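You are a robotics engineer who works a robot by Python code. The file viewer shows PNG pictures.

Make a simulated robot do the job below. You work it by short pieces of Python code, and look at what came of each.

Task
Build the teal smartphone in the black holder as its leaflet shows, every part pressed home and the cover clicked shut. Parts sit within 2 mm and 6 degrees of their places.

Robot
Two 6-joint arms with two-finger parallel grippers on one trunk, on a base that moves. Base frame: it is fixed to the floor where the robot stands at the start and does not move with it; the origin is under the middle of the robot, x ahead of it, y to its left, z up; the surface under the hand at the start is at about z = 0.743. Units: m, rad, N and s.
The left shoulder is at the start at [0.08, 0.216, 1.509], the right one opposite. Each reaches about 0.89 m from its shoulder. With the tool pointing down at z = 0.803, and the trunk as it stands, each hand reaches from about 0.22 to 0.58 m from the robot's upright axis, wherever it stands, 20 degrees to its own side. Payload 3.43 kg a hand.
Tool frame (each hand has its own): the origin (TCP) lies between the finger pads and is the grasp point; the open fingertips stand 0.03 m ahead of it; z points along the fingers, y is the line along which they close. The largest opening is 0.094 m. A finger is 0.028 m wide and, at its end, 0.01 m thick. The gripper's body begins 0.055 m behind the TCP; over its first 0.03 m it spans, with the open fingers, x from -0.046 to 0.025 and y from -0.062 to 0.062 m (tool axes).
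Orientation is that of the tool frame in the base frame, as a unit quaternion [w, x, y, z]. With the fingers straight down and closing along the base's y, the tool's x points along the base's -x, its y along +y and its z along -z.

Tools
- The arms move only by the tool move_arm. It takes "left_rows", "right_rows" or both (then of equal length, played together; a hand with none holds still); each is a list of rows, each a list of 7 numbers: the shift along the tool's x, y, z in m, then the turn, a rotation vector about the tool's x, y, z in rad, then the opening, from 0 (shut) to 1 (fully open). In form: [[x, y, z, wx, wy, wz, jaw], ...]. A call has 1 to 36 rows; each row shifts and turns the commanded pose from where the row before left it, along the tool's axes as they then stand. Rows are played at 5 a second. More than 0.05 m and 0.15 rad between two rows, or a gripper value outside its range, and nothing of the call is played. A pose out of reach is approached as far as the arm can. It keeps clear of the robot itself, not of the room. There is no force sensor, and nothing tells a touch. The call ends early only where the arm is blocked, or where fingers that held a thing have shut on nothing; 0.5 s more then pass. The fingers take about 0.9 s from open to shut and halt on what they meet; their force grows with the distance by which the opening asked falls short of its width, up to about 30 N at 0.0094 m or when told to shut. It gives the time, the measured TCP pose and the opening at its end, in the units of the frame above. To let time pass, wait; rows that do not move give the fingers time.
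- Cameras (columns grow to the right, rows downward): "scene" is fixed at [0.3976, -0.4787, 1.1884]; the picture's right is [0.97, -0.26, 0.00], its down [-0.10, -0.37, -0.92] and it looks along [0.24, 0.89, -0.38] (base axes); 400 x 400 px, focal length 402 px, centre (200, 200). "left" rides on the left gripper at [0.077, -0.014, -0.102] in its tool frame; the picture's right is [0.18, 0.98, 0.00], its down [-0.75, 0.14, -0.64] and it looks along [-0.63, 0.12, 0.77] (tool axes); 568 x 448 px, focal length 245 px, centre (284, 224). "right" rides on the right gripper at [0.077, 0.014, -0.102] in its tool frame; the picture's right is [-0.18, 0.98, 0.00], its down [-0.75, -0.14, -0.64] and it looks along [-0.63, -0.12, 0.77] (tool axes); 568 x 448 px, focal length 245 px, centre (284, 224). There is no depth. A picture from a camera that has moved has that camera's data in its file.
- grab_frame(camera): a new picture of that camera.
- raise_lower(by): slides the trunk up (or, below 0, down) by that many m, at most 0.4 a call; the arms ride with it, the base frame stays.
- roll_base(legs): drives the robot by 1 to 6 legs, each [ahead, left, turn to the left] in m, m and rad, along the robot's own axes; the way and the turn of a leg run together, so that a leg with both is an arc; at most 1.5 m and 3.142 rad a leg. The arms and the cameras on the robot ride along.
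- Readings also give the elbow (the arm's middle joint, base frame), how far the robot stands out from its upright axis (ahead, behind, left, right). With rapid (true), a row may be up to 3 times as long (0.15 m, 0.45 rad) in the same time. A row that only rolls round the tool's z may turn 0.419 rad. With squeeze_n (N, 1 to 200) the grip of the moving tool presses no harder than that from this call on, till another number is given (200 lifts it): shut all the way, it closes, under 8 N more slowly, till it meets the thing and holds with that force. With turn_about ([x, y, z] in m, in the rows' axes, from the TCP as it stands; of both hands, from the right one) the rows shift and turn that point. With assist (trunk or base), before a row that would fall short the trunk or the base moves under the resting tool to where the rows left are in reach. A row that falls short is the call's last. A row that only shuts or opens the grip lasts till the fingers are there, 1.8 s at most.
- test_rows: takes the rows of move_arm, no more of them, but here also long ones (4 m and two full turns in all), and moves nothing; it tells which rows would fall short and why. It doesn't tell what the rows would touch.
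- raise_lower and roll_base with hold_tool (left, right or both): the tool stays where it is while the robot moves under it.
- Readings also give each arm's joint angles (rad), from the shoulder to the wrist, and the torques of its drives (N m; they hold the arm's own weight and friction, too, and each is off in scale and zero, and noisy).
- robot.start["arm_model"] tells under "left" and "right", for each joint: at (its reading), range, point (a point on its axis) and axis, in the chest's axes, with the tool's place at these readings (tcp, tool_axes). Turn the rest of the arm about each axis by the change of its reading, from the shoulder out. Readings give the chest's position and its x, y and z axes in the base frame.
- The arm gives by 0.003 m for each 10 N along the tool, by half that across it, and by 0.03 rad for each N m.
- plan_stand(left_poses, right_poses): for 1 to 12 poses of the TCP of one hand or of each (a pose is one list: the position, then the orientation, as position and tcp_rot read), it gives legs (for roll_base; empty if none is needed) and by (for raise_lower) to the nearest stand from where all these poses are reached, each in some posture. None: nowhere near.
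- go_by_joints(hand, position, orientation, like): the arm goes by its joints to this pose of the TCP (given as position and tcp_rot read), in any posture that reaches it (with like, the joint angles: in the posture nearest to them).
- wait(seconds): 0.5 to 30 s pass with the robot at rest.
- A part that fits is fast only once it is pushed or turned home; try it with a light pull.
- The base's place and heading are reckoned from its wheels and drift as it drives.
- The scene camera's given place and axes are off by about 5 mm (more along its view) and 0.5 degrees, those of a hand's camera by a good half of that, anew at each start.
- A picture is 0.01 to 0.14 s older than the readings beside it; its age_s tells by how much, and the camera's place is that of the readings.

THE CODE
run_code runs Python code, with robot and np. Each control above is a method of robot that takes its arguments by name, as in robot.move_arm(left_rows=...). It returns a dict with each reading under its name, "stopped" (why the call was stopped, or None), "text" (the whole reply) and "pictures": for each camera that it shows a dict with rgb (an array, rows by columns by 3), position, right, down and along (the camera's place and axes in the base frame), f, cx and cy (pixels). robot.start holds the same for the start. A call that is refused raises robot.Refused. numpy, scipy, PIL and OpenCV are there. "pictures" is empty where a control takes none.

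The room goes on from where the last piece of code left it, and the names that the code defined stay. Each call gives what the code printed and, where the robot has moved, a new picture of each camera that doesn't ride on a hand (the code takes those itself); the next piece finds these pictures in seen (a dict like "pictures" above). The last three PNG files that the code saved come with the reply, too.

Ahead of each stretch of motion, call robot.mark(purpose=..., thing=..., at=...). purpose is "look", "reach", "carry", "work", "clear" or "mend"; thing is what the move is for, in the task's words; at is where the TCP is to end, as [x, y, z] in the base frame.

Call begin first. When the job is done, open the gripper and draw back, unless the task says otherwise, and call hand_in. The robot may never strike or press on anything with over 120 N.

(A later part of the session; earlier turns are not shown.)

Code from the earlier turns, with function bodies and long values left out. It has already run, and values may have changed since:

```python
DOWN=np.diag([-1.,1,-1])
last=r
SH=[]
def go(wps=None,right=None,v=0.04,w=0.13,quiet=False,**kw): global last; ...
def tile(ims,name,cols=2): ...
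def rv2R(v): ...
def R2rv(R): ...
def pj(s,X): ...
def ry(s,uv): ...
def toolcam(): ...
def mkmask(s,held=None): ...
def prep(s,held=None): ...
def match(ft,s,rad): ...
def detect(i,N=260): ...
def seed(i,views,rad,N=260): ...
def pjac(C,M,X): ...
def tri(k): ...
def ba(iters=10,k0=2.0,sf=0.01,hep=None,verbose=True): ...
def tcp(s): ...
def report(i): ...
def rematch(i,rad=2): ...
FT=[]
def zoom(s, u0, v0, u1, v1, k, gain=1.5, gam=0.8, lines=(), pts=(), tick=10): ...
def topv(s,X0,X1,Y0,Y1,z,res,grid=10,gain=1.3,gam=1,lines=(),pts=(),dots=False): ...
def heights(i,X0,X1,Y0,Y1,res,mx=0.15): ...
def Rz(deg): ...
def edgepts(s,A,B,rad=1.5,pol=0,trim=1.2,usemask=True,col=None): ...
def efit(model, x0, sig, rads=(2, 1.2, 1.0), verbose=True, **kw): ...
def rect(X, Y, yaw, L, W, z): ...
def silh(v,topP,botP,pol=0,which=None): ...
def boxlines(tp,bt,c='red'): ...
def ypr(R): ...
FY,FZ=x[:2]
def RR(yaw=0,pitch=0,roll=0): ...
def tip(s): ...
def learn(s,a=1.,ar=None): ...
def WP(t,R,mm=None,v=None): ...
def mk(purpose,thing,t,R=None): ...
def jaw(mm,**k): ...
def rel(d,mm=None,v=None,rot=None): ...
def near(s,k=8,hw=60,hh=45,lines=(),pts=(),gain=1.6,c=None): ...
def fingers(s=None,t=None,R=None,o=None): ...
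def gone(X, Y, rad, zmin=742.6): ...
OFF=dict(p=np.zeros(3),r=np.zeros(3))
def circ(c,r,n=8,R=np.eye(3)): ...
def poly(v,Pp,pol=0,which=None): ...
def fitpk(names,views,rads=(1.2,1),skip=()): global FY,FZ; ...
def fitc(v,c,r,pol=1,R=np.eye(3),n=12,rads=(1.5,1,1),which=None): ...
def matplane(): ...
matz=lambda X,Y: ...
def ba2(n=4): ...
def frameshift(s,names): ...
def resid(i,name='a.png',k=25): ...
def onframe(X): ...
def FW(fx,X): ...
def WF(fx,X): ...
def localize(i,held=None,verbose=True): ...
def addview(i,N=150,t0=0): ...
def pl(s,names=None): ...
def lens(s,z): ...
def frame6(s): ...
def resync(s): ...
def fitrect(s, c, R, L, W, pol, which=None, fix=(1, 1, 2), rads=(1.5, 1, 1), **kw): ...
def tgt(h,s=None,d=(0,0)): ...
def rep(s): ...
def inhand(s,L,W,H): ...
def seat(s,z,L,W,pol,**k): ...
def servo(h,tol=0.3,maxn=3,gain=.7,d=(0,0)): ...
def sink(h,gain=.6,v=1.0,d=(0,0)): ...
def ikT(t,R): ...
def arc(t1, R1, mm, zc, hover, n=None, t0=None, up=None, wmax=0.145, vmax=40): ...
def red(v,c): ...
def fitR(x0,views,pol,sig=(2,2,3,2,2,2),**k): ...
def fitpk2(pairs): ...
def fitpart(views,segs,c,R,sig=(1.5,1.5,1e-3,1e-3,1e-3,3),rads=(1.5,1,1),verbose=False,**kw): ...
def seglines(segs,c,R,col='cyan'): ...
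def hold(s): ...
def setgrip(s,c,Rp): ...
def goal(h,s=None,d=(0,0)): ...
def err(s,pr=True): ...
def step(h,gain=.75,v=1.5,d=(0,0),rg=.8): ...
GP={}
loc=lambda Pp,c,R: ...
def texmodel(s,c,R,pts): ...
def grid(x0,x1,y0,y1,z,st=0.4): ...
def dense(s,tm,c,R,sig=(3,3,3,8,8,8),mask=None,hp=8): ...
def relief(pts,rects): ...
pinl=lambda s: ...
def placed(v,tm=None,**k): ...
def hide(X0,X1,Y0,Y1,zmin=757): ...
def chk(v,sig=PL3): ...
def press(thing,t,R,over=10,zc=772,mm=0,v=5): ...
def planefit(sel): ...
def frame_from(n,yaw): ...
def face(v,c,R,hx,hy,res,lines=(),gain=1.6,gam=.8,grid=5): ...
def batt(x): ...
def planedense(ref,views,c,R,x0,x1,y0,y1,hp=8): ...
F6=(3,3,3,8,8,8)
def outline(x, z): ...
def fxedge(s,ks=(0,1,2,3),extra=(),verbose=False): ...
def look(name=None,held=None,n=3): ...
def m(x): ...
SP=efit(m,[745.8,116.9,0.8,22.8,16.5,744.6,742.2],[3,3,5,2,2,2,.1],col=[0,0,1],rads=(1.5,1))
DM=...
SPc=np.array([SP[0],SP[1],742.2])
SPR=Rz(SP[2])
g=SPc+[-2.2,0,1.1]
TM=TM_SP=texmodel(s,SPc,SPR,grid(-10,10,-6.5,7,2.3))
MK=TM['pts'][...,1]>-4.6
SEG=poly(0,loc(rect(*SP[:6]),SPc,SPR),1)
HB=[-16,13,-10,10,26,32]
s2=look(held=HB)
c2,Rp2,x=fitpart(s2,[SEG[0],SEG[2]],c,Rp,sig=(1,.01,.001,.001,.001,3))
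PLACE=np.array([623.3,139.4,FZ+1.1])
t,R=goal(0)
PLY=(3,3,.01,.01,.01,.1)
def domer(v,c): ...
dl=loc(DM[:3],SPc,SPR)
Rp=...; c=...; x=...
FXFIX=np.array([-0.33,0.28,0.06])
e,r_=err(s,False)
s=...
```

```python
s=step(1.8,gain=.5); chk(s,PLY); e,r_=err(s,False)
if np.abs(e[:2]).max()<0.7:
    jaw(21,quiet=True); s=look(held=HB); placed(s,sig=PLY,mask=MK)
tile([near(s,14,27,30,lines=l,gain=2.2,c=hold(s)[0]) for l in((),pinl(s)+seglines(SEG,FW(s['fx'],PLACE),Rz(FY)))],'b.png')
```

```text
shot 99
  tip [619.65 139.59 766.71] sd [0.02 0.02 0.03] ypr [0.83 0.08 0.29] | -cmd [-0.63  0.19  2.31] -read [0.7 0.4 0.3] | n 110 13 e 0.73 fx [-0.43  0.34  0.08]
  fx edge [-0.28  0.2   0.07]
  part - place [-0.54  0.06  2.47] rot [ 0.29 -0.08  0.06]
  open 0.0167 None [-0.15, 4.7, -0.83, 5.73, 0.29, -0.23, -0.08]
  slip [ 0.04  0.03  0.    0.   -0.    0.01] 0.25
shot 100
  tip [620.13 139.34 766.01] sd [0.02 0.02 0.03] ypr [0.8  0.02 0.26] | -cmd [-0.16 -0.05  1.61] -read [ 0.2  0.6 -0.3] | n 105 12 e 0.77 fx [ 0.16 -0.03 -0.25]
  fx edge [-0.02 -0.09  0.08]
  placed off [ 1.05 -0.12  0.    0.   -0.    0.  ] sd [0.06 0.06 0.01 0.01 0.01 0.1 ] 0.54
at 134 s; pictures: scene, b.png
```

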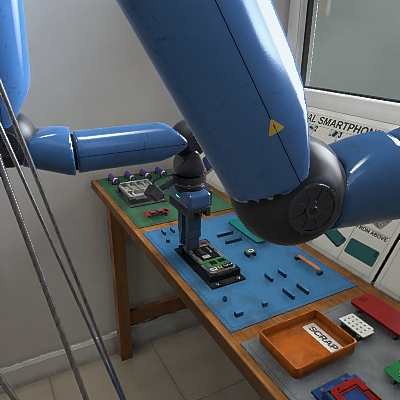

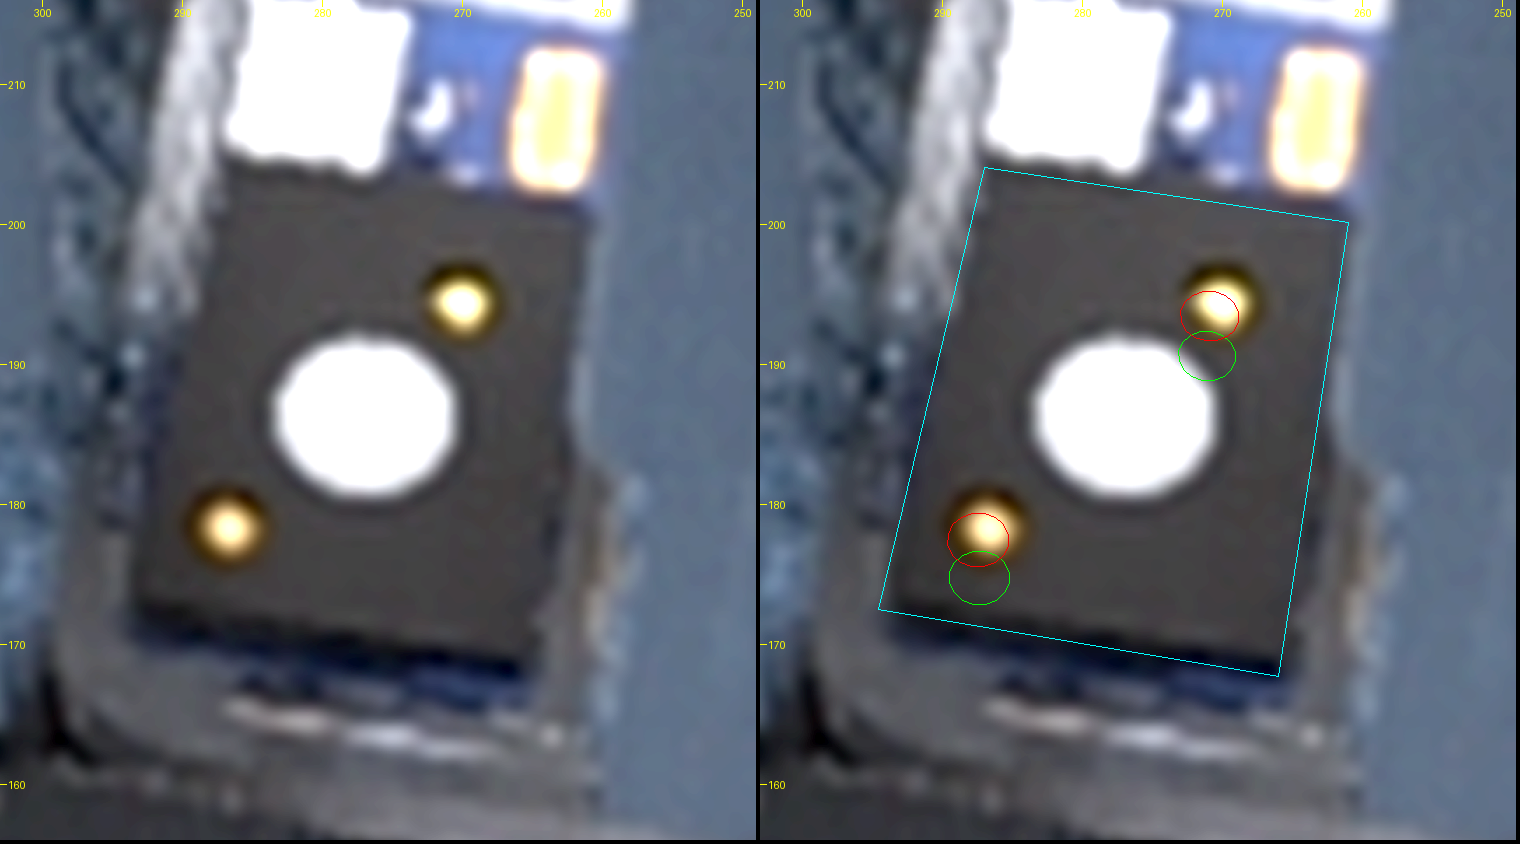

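```python
FXFIX=None; s['fx']=s['fxe']
OFF['p']=np.array([-0.1,0.2,1.6])
s=press('speaker',[620.0,140.7,766.8],RR(0.8),zc=769.5,mm=13.6,over=9)
near(s,14,27,30,lines=pinl(s)+seglines(SEG,FW(s['fx'],PLACE),Rz(FY))+fingers(s),gain=2.2).save('c.png')
c,n=planefit(lambda X:np.hypot(X[0]-657,X[1]-238)<22 and 743<X[2]<753 and X[1]>224 and X[0]>636)
SR=frame_from(n,42); Sc=c
tile([face(v,Sc,SR,32,24,0.125,grid=10) for v in(5,6,7,8,43,62,81,82)],'a.png',4)
tile([zoom(SH[v],*(pj(SH[v],[657,233,749])-[50,35]),*(pj(SH[v],[657,233,749])+[50,35]),7,gain=1.6,gam=.8) for v in(8,43,82,62)],'b.png')
```

```text
shot 101
  tip [619.88 139.73 767.11] sd [0.02 0.02 0.03] ypr [0.84 0.41 0.27] | -cmd [-0.22 -0.77 10.91] -read [-0.   1.2 -0.1] | n 115 11 e 0.77 fx [ 0.2   0.   -0.23]
  fx edge [ 0.04 -0.17  0.29]
  torque [-0.7 -9.3  0.  -5.8  0.3  0.   0. ] None 0.0135
34 [660.6 237.3 748.1] [748.178  -0.009  -0.213] tilt 12.0 [-0.1 -0.  -0.3  1.2 -0.   0.  -0.  -0.1 -0.6  0.2  0.4 -0.2  0.1  0.5  0.   0.   0.1 -0.   0.   0.3 -0.1 -0.1 -0.1  0.1  0.1  0.  -0.   0.3 -0.3  0.8  0.
 -0.1  2.1 -0.2]
at 136 s; pictures: scene, c.png, a.png, b.png
```

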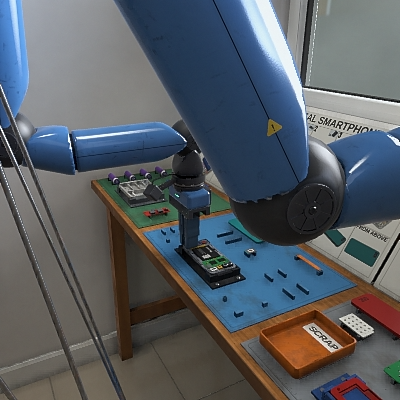

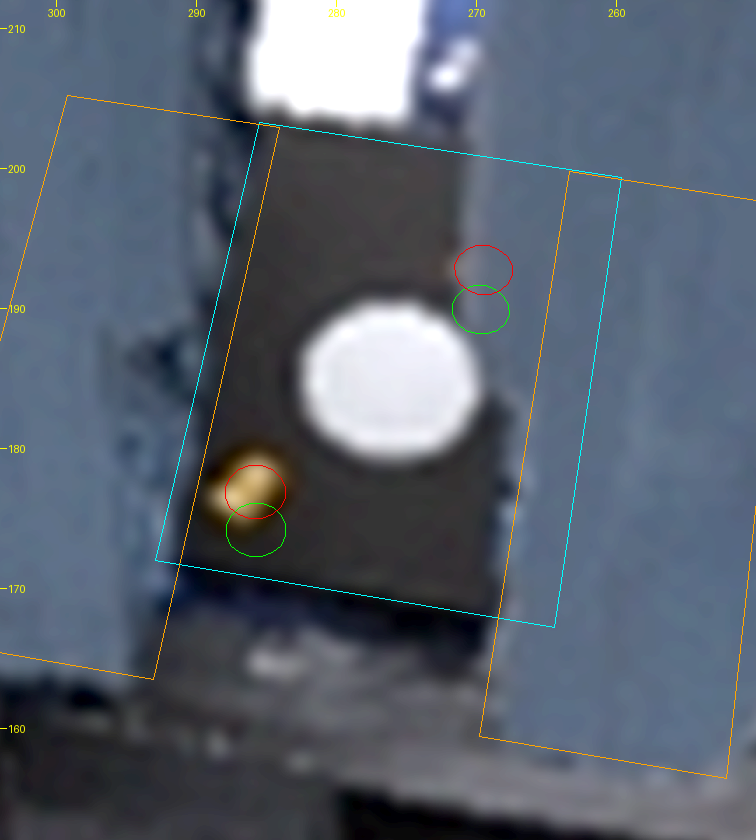

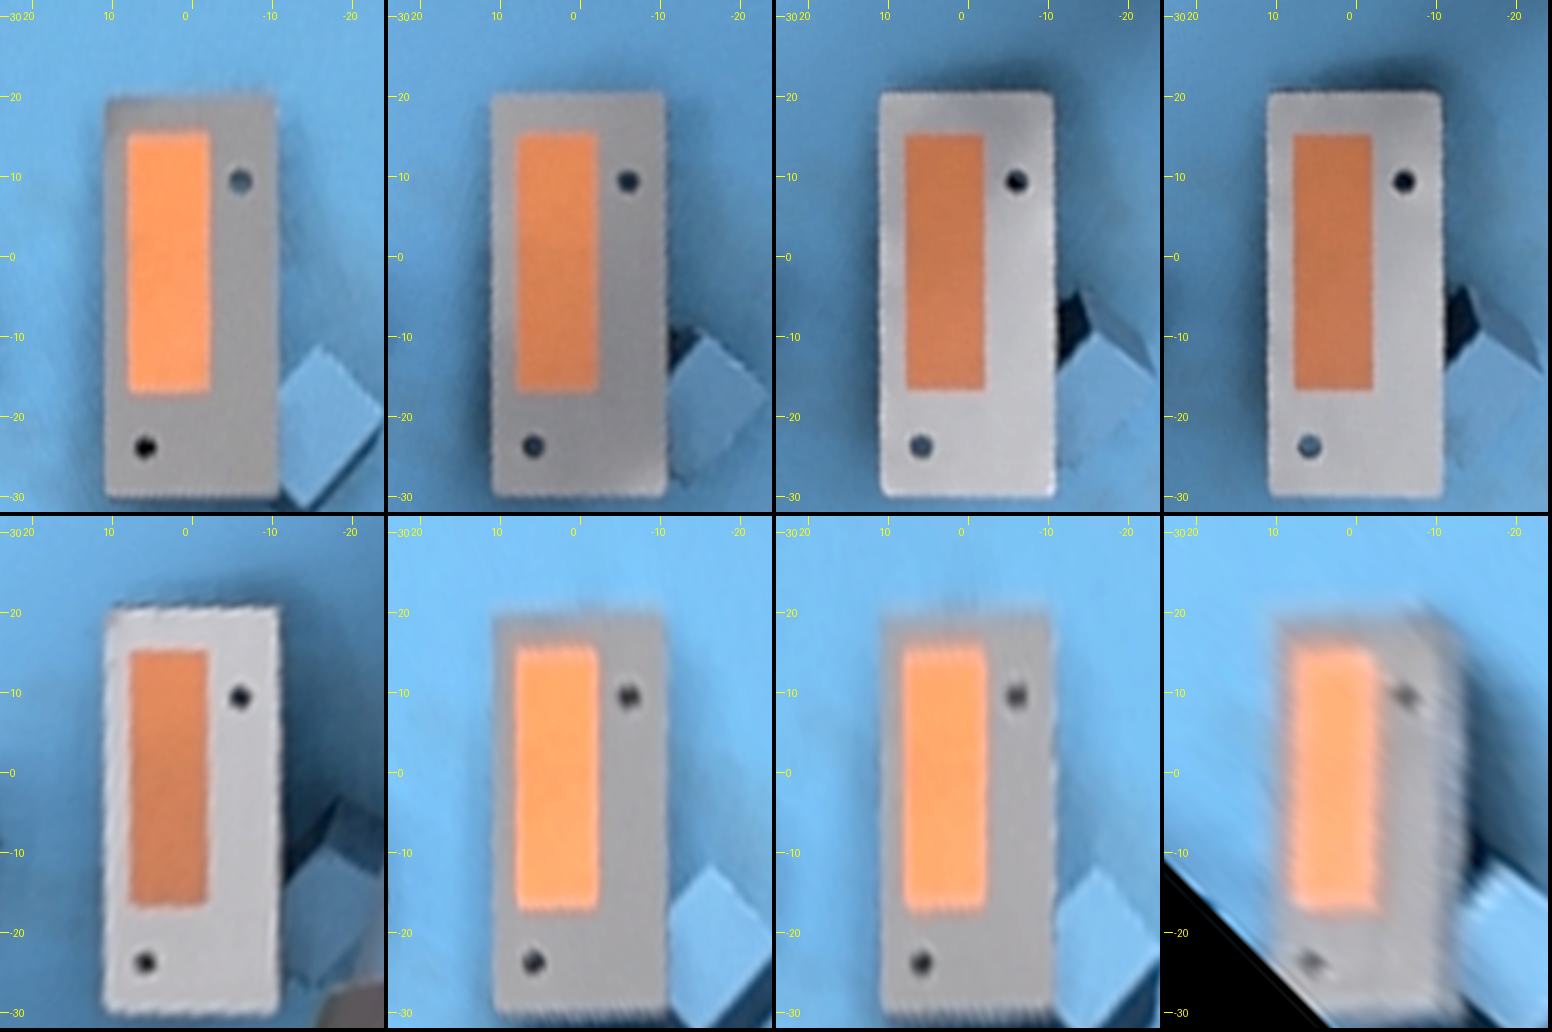

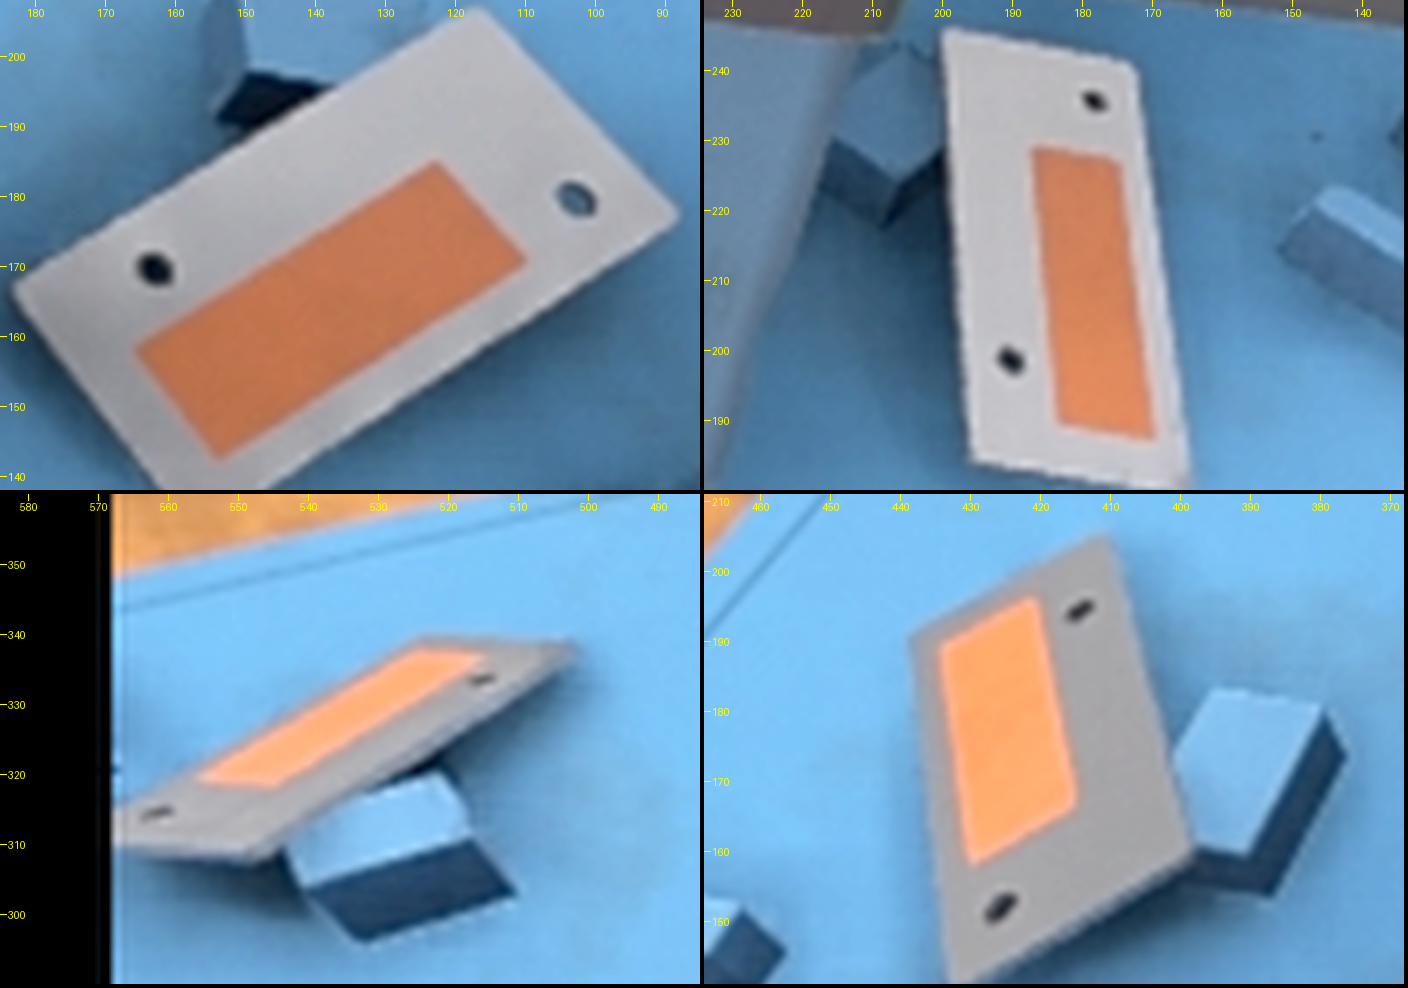

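```python
Sc0=Sc+SR@[-4.7,0,0]
def shp(x): return Sc0+SR@x[:3],SR@rv2R(np.radians(x[3:6]))
def m(x):
    c,R=shp(x); out=[]
    for v in(5,6,7,8,43,62,81,93):
        out+=poly(v,rect(x[9],x[10],0,x[11],x[12],0.1)@R.T+c,0)+silh(v,rect(0,0,0,x[6],x[7],0)@R.T+c,rect(0,0,0,x[6],x[7],-x[8])@R.T+c,0)
    return out
xs=efit(m,[0,0,0,0,0,0,50.4,22,.9,4.0,2.9,32,10],[2,2,1,2,2,2,2,2,.5,2,2,2,2],col=[1,0,-.7],rads=(1.5,1,1))
STc,STR=shp(xs); print(STc,ypr(STR@DOWN),(rect(0,0,0,xs[6],xs[7],0)@STR.T+STc)[:4].round(2))
R=STR@RR(-90); g=STc+STR@[0,-12.5,-0.55]; nn=STR[:,2]; print(ypr(R),ikT(g,R))
for o in(55,50):
    for l,_ in fingers(t=g-nn*.65,R=R,o=o): print(o,l[:4].round(1).tolist())
OFF['p']=np.array([0,0,1.5]); OFF['r']=np.zeros(3)
mk('reach','shield',g,R)
go(arc(g+nn*8,R,56,781,0),w=0.149)
s=look('a.png'); print(addview(len(SH)-1)); ba2(3); print(((tip(s)[0]-STc)@STR).round(2),ypr(tip(s)[1]))
SHO=[(14.15,-6.05),(-19.05,5.85)]
SEG=poly(0,rect(xs[9],xs[10],0,xs[11],xs[12],0.9+.1),0)+poly(0,rect(0,0,0,xs[6],xs[7],0.9),0); Sb=STc-nn*.9
tile([face(v,STc,STR,28,15,0.08,grid=5,lines=seglines(SEG,Sb,STR)+[(circ([*h,0],1.6,16)@STR.T+STc,'yellow') for h in SHO]) for v in(5,8,43,len(SH)-1)],'b.png',4)
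```

```text
fit [-0.14  0.11 -0.09 -1.21  0.25  0.17 50.59 21.97  0.    4.07  2.77 32.17 10.03] sd [0.01 0.01 0.01 0.08 0.03 0.02 0.02 0.01 0.03 0.02 0.01 0.03 0.01]
   edge res px [(-0.11, 15), (-0.11, 37), (-0.09, 16), (-0.09, 36), (0.06, 34), (0.06, 61), (-0.09, 39), (0.15, 57), (-0.1, 15), (-0.05, 46), (-0.05, 15), (-0.04, 45), (-0.0, 35), (-0.03, 74), (0.07, 34), (0.06, 69), (0.08, 18), (0.13, 48), (0.19, 17), (0.07, 47), (-0.06, 40), (-0.03, 77), (0.02, 38), (-0.06, 73), (0.35, 19), (0.15, 50), (0.11, 18), (0.09, 50), (-0.03, 43), (-0.0, 82), (0.02, 41), (-0.02, 77), (0.16, 13), (0.09, 39), (0.17, 11), (0.28, 39), (-0.06, 31), (-0.1, 61), (-0.24, 17), (-0.3, 38), (-0.26, 13), (-0.2, 30), (-0.07, 16), (-0.14, 28), (0.09, 29), (0.11, 50), (-0.04, 39), (-0.08, 46), (-0.35, 12), (-0.1, 23), (-0.0, 14), (-0.05, 22), (0.07, 17), (0.12, 39), (-0.13, 34), (-0.12, 36), (-0.09, 22), None, (-0.08, 4), (-0.03, 65), (0.03, 44), None, (0.13, 23), (0.13, 81)]
[656.9425793  234.14635454 748.78306072] [42.13112161 -8.74849305 -9.75420521] [[682.96 243.08 746.78]
 [668.01 258.76 743.1 ]
 [630.93 225.21 750.79]
 [645.87 209.54 754.47]]
[-46.37112954   9.63963041  -8.87479133] (array([ 0.3 , -0.01,  0.  ,  1.55,  0.22, -1.6 , -1.13]), np.float64(0.0), np.float64(0.4))
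55 [[676.1, 253.2, 743.2], [683.4, 259.8, 741.7], [702.5, 239.8, 746.3], [695.1, 233.2, 747.9]]
55 [[635.8, 216.7, 751.5], [628.4, 210.1, 753.1], [647.5, 190.1, 757.8], [654.8, 196.7, 756.2]]
50 [[674.2, 251.5, 743.6], [681.6, 258.2, 742.0], [700.6, 238.2, 746.7], [693.3, 231.5, 748.2]]
50 [[637.6, 218.4, 751.2], [630.3, 211.7, 752.7], [649.3, 191.8, 757.4], [656.6, 198.4, 755.9]]
left t 137.7 n 9 T [0.6665 0.2341 0.7887] err mm [1.1 0.5 3. ] deg [-0.05  0.16  0.2 ] open 0.0552  
shot 102
  tip [664.66 227.08 759.17] sd [0.02 0.03 0.04] ypr [-46.3    9.25  -9.03] | -cmd [-0.77  0.17  2.53] -read [-0.1  0.3  0. ] | n 113 3 e 1.25 fx [ 0.06 -0.1   0.42]
  fx edge [-0.27  0.08  0.03]
60
obs 15025 med e 0.67 px 0.116 out 0.03 HE [  75.53  -10.13 -100.3 ] [0.02 0.02 0.02] [-0.09  0.03  0.09] f 244.9 0.01
gauge [-0.34  0.05 -0.13] [ 0.028  0.109 -0.017] 0.9998
[ -0.6  -12.04   8.47] [-46.33249637   9.3804205   -9.04494984]
at 138 s; pictures: scene, a.png, b.png
```

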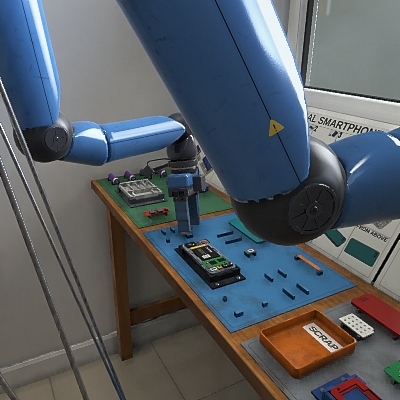

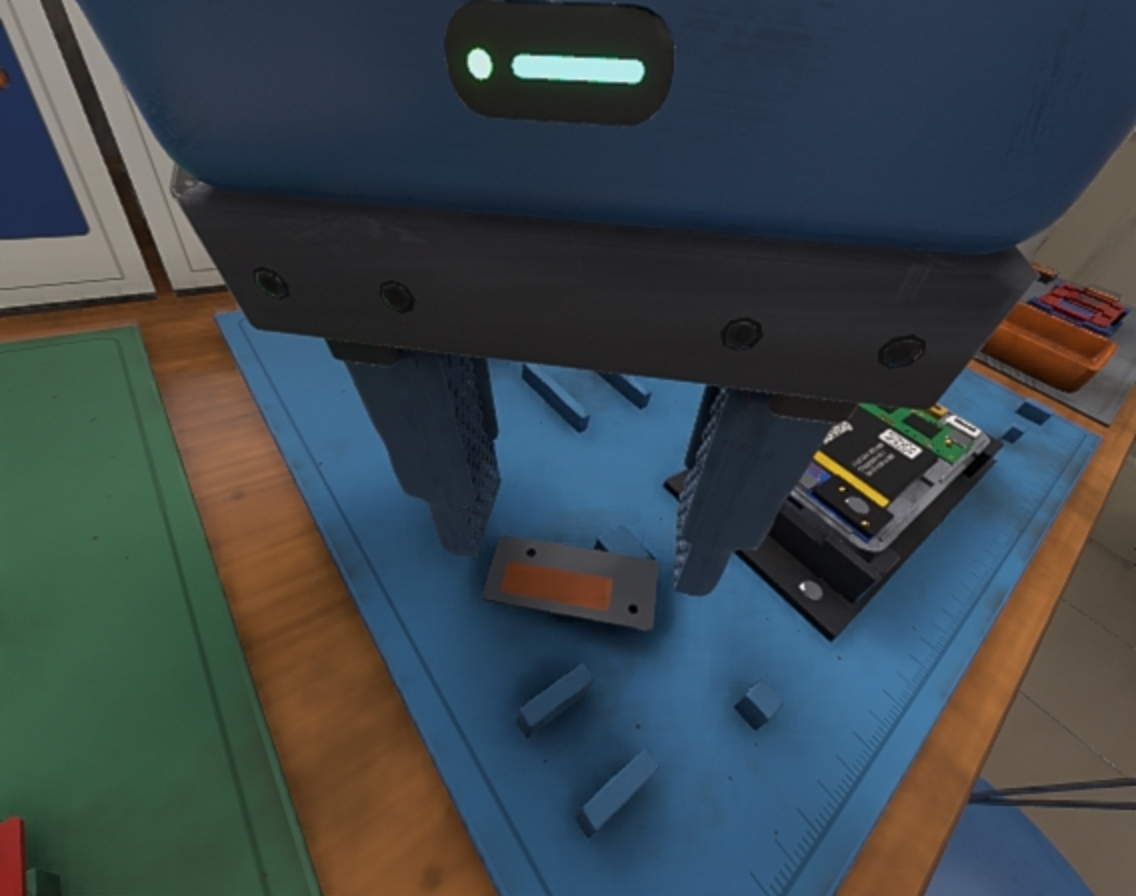

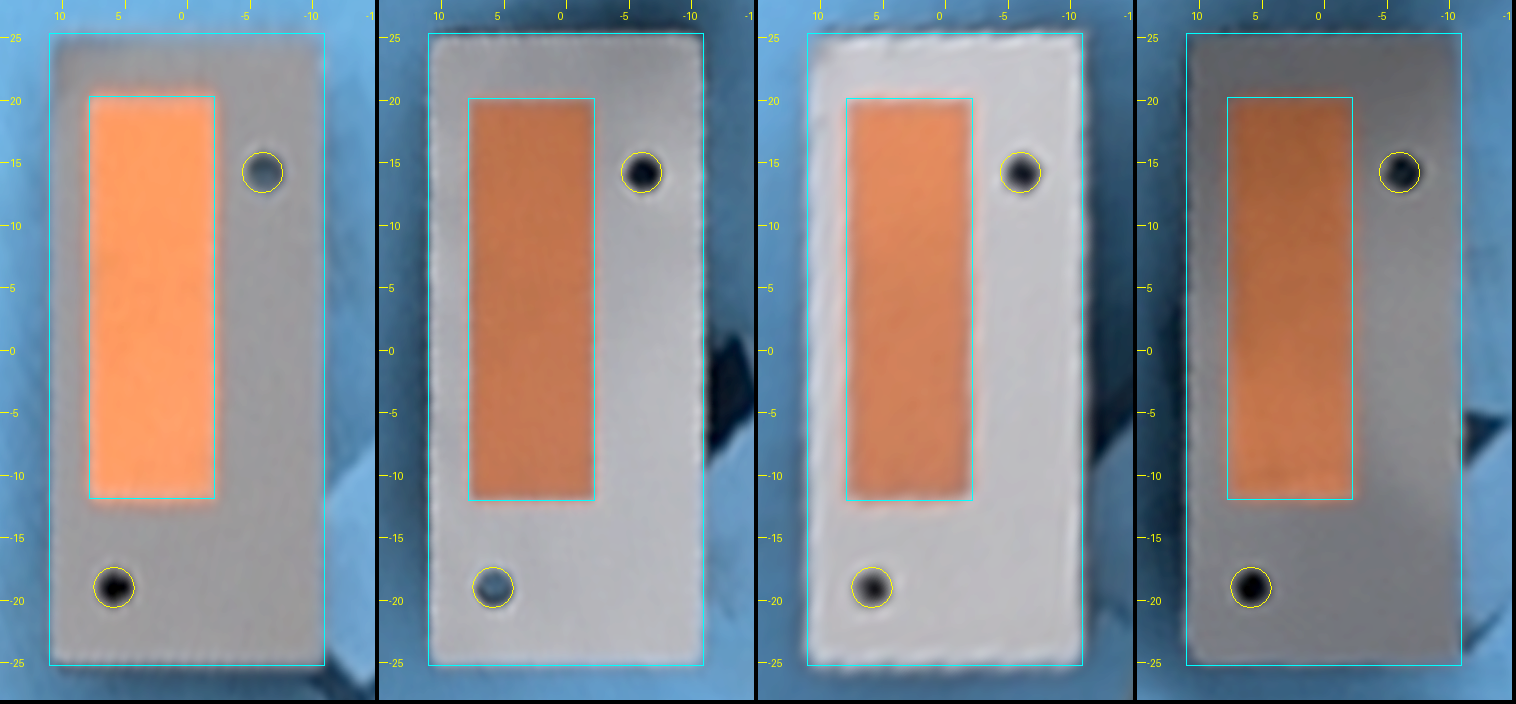

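```python
TM=TM_SH=texmodel(s,Sb,STR,grid(-23.5,23.6,-9.8,9.9,.9)); MK=None
R=STR@RR(-90,-1.8); cp=STc+STR@[0,-5.3,-0.5]; g=cp-R@[9,0,0]
for l,_ in fingers(t=g-nn*.65,R=R,o=54.5): print(l[:4].round(1).tolist())
learn(s); OFF['p'][2]-=0.4
go([WP(g+nn*2.5,R,55,5),WP(g,R,55,1.3)])
s=look()
def cpoff(s): t,Rr=tip(s); d=(t+Rr@[9,0,0]-cp)@STR; print('contact point off',d.round(2),'ends z',[((t+Rr@[9,y,0]-cp)@nn).round(2) for y in(25,-25)],last['left_joint torques']); return d
d=cpoff(s)
near(s,10,70,40,lines=seglines(SEG,Sb,STR)+fingers(s),c=STc).save('a.png')
```

```text
[[677.1, 251.8, 743.7], [684.5, 258.4, 742.2], [703.5, 238.2, 746.0], [696.2, 231.6, 747.6]]
[[637.2, 215.6, 752.0], [629.8, 209.0, 753.5], [648.9, 188.8, 757.4], [656.2, 195.5, 755.8]]
left t 139.0 n 4 T [0.6681 0.2292 0.7795] err mm [ 0.3 -0.5  2. ] deg [-0.04 -0.46 -0.11] open 0.0552  
shot 103
  tip [666.59 223.35 750.41] sd [0.01 0.02 0.02] ypr [-46.95   8.23  -8.39] | -cmd [-0.83 -0.26  2.11] -read [-0.1 -1.3 -0.9] | n 152 5 e 1.0 fx [0.01 0.13 0.33]
  fx edge [-0.32  0.07  0.07]
contact point off [-0.28 -0.24 -0.15] ends z [np.float64(0.02), np.float64(-0.32)] [0.33, 7.84, -0.82, 5.81, 0.49, -0.39, -0.13]
at 139 s; pictures: scene, a.png
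```

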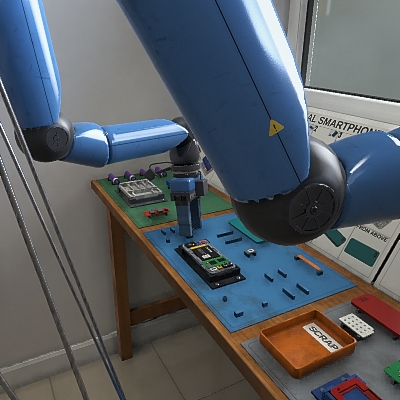

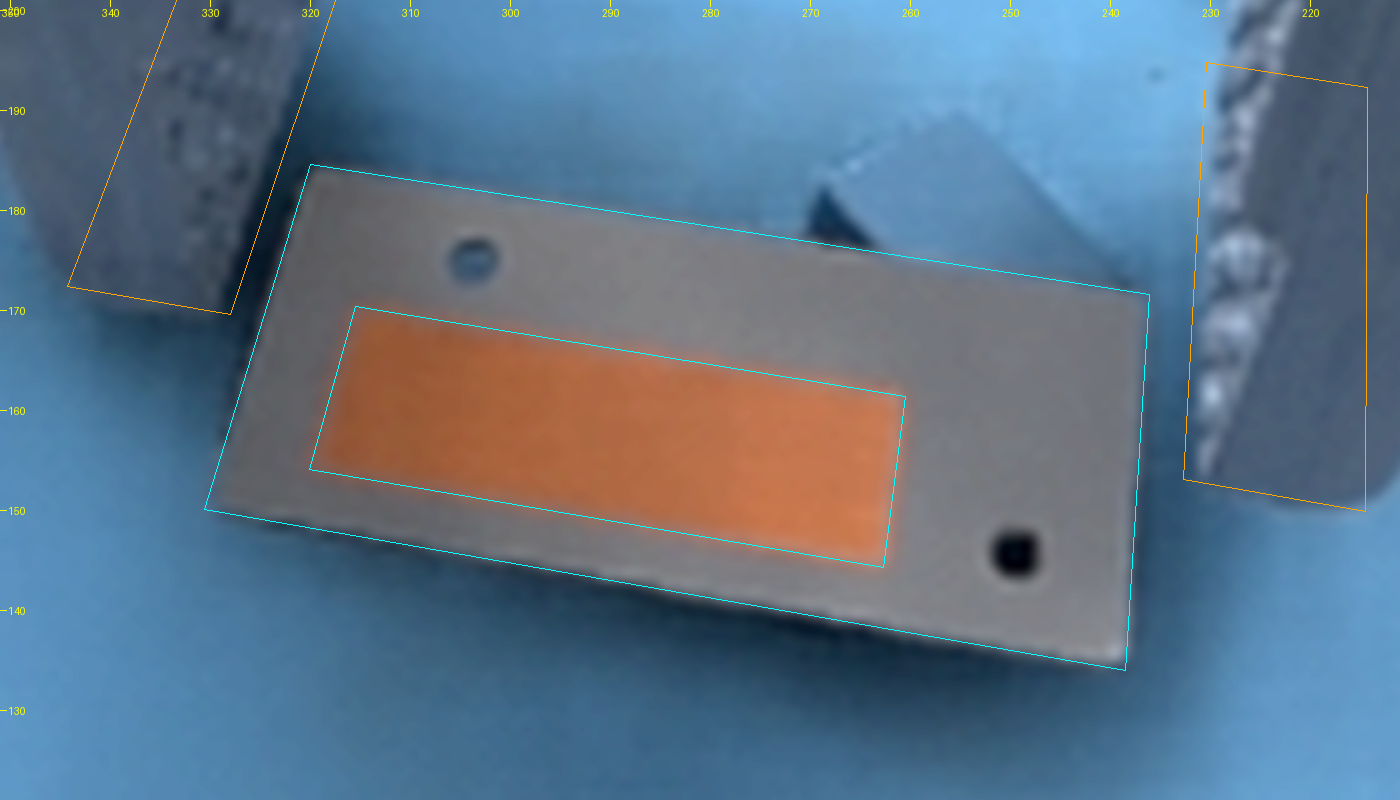

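```python
TM=TM_SH=texmodel(s,Sb,STR,grid(-23.5,23.6,-9.8,9.9,.9))
for f in FT:
    u=(f['X']-STc)@STR
    if abs(u[0])<28.5 and abs(u[1])<14 and u[2]>-4 and 't1' not in f: f['t1']=len(SH)-1
jaw(0,squeeze_n=4)
HB=[0,29,-27,27,25,32]; s2=look(held=HB); cpoff(s2)
for v in(s,s2):
    c,Rp,x=fitpart(v,SEG[:4]+[SEG[5],SEG[7]],Sb,STR,sig=F6,col=[1,0,-.7]); print('edges',x.round(2))
c,Rp,x,sd,e=dense(s2,TM,Sb,STR); print(x.round(2),sd.round(2),e)
setgrip(s2,c,Rp)
near(s2,10,70,40,lines=seglines(SEG,Sb,STR),c=STc).save('a.png')
```

```text
left t 140.5 n 1 T [0.6679 0.2293 0.7802] err mm [ 0.1 -0.4  2.7] deg [-0.04 -0.46 -0.11] open 0.0499  
shot 104
  tip [667.29 223.45 751.  ] sd [0.02 0.02 0.03] ypr [-46.94   8.21  -8.44] | -cmd [-0.13 -0.15  2.69] -read [-0.4  1.1  1. ] | n 127 4 e 0.94 fx [-0.08  0.25  0.28]
  fx edge [-0.31  0.02  0.09]
contact point off [ 0.21 -0.74  0.45] ends z [np.float64(0.6), np.float64(0.3)] [-0.12, 7.41, -0.8, 6.05, 0.52, -0.36, -0.06]
edges [-0.08  0.26  0.64  0.65  0.61 -0.31]
edges [ 0.24 -0.28  1.01  0.23 -0.62 -0.08]
[ 0.3  -0.39  0.67  0.22 -0.38 -0.09] [0.02 0.09 0.21 0.4  0.55 0.22] 0.19298534
  grip [14.65  0.05  0.33] [90.25 -0.03 -1.27]
at 141 s; pictures: scene, a.png
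```

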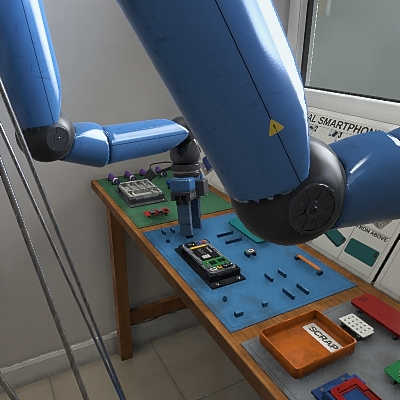

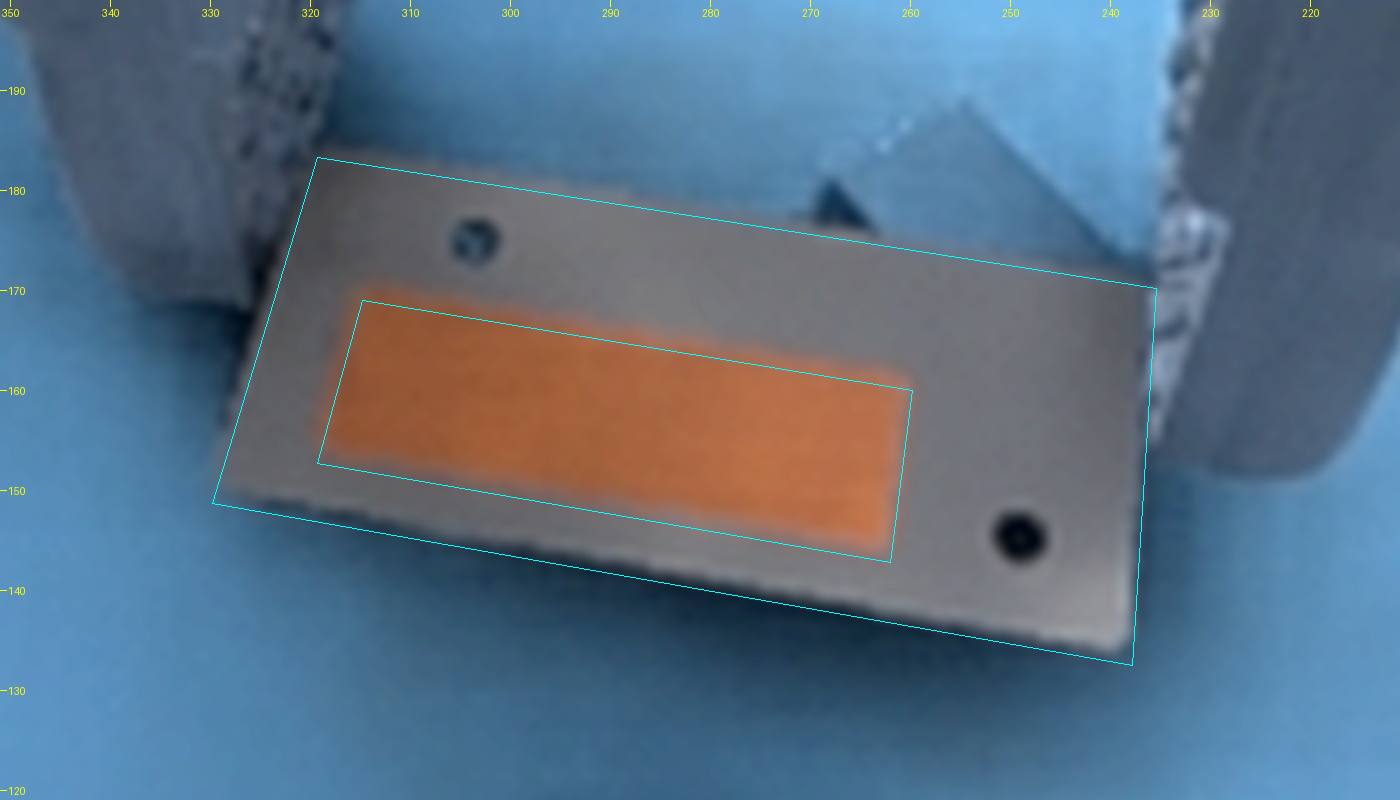

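```python
PLACE=np.array([637.93,51.35,765.7]); FXFIX=np.array([-0.2,0.1,0.12]); SH[-1]['fx']=FXFIX.copy()
GPtrue=dict(GP)
def chk(v,sig=F6):
    t,R=tip(v); c,Rp,x,sd,e=dense(v,TM,t+R@GPtrue['c'],R@GPtrue['R'],sig=sig,mask=MK); print('  slip',x.round(2),round(float(e),2)); return x
GP['R']=DOWN@Rz(90.1); t,R=goal(0)
mk('carry','shield',t,R)
go([rel(nn*4,None,2)]); s=look(held=HB); x=chk(s)
if np.abs(x[:3]).max()<0.7 and np.abs(x[3:]).max()<2 and not last['stopped']:
    OFF['p']=np.array([-0.6,-0.5,1.5]); OFF['r']=np.zeros(3)
    go(arc(t,R,None,781,6,vmax=32),w=0.149)
    s=look('a.png',held=HB); err(s); chk(s)
near(s,9,70,55,lines=pl(s)+pinl(s)+seglines(SEG,*hold(s))+fingers(s),gain=1.6).save('b.png')
```

```text
left t 141.2 n 2 T [0.6682 0.2305 0.784 ] err mm [ 0.4 -0.1  2.6] deg [-0.04 -0.46 -0.11] open 0.0499  
shot 105
  tip [667.04 224.61 754.27] sd [0.02 0.02 0.03] ypr [-46.93   8.21  -8.41] | -cmd [-0.37  0.1   2.07] -read [-0.9  0.1 -0.2] | n 127 5 e 0.98 fx [-0.05  0.5   0.28]
  fx edge [-0.34  0.06  0.06]
  slip [-0.   -0.03 -0.11  0.83 -0.63  0.22] 0.3
left t 144.1 n 12 T [0.6393 0.0366 0.8013] err mm [ 0.7 -0.8  1. ] deg [ 0.06 -0.25  0.22] open 0.0499  
shot 106
  tip [638.14  36.57 772.63] sd [0.03 0.03 0.06] ypr [-89.22  -0.09   0.22] | -cmd [-0.41 -0.74  2.1 ] -read [-0.3 -1.8 -0.7] | n 67 3 e 0.69 fx [-0.29  0.02  0.26]
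  fx edge [-0.18  0.33  0.03]
  part - place [ 0.18 -0.24  6.63] rot [ 0.09 -0.22  0.05]
  slip [ 0.02 -0.09 -0.36  0.7  -0.69 -0.  ] 0.44
at 144 s; pictures: scene, a.png, b.png
```

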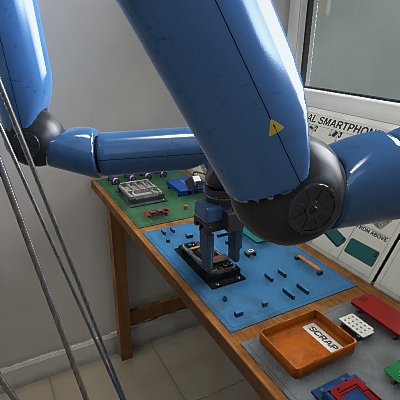

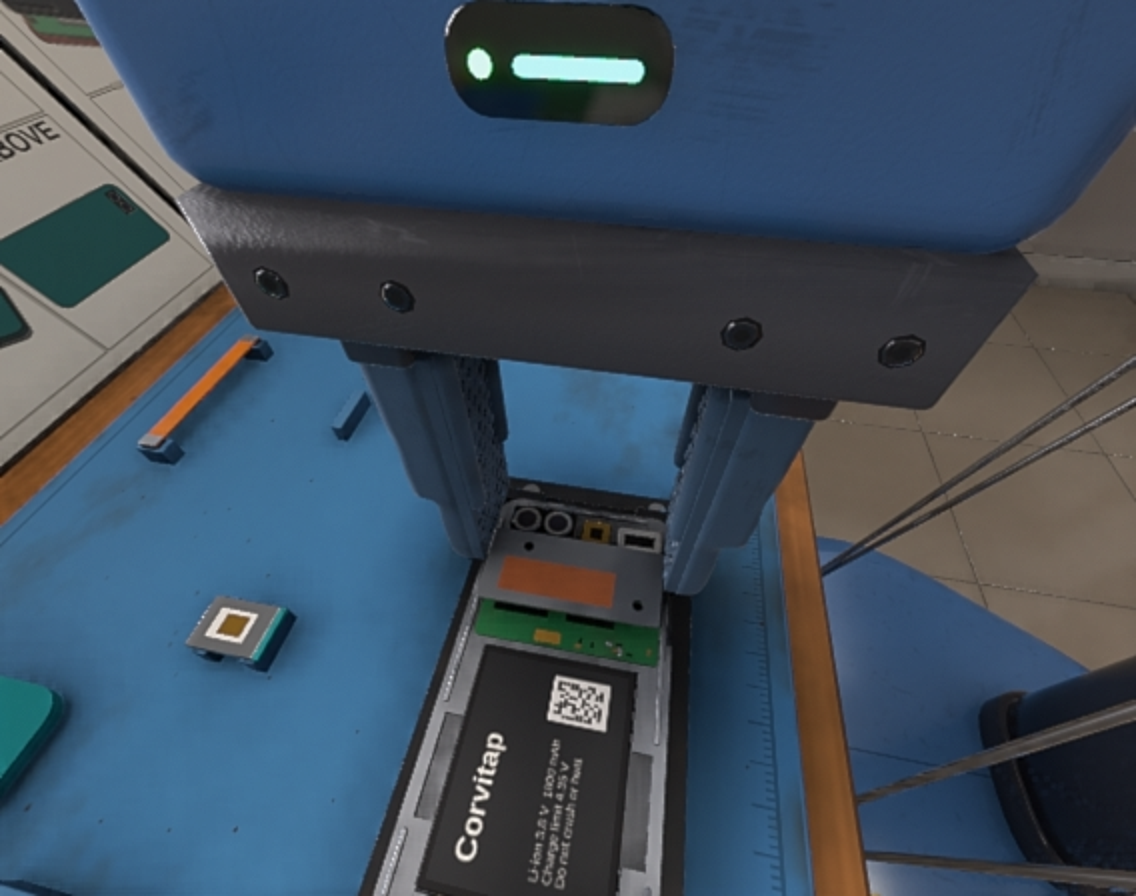

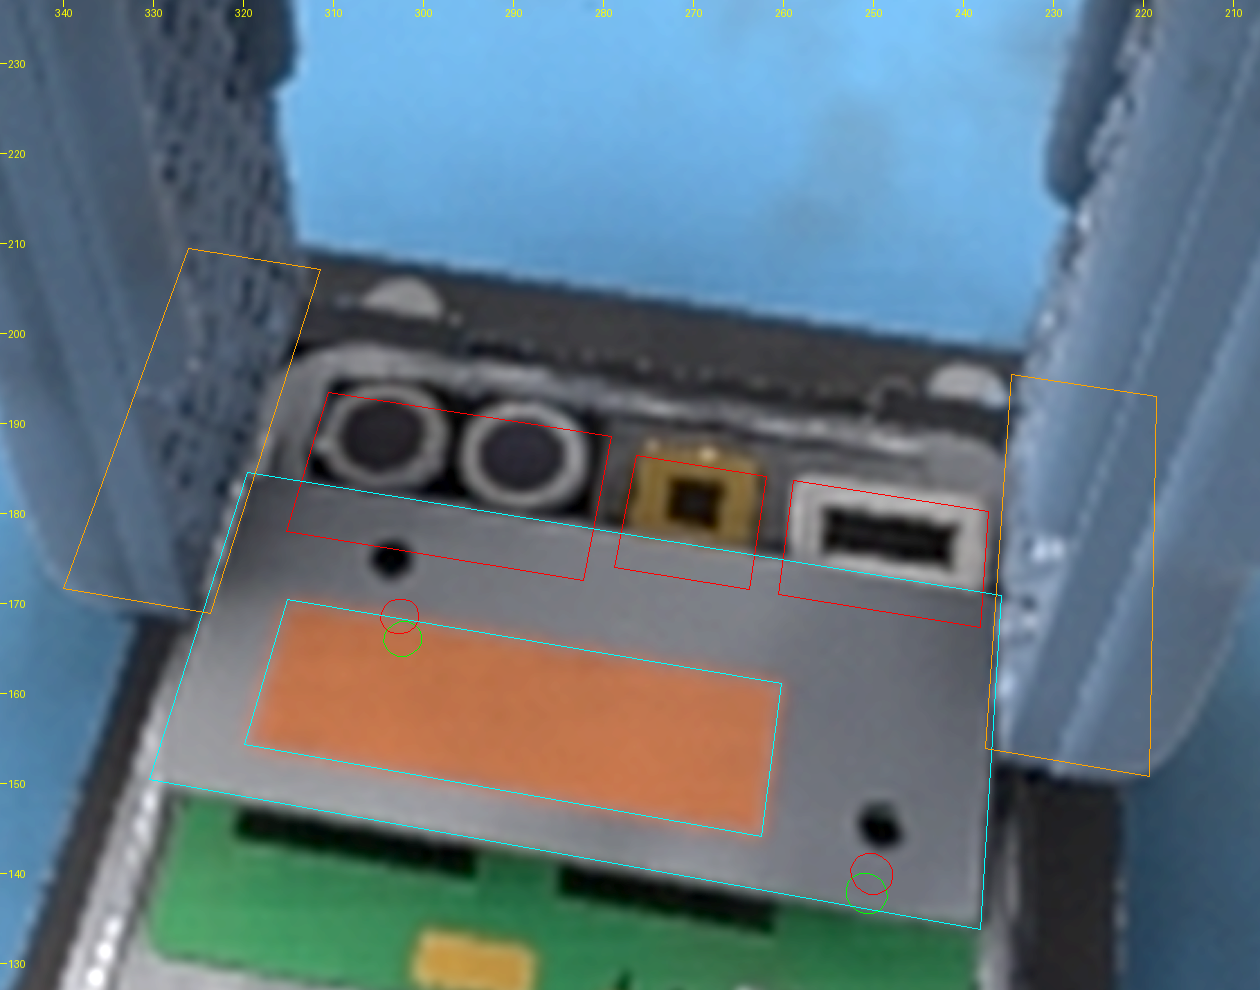

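```python
FXFIX=np.array([-0.2,0.15,0.08]); s['fx']=FXFIX
s=step(2.6,gain=.4,v=2)
e,r_=err(s,False)
if np.abs(e[:2]).max()<0.7: s=step(0.2,gain=.4,v=.9); chk(s)
tile([near(s,12,60,32,lines=l,gain=1.6,c=hold(s)[0]) for l in((),pinl(s))],'b.png',1)
```

```text
shot 107
  tip [637.88  36.8  768.37] sd [0.03 0.02 0.06] ypr [-89.19  -0.09   0.18] | -cmd [-0.58 -0.63  1.87] -read [ 0.2 -1.5  0.1] | n 62 3 e 0.7 fx [-0.33  0.05  0.28]
  fx edge [-0.19  0.4   0.06]
  part - place [-0.06 -0.06  2.36] rot [ 0.09 -0.18  0.12]
  open 0.0499 None [-0.05, 7.02, -0.77, 6.02, 0.25, -0.22, -0.09]
shot 108
  tip [638.2   36.72 766.22] sd [0.03 0.02 0.06] ypr [-89.18  -0.12   0.18] | -cmd [-0.28 -0.73  1.88] -read [-0.8 -1.7  0.1] | n 64 3 e 0.76 fx [-0.35  0.03  0.27]
  fx edge [-0.19  0.36  0.09]
  part - place [ 0.26 -0.14  0.23] rot [ 0.12 -0.18  0.13]
  open 0.05 None [-0.14, 6.69, -0.84, 5.8, 0.26, -0.24, -0.08]
  slip [ 0.09 -0.17  0.45  2.86 -1.16 -0.03] 0.46
at 146 s; pictures: scene, b.png
```

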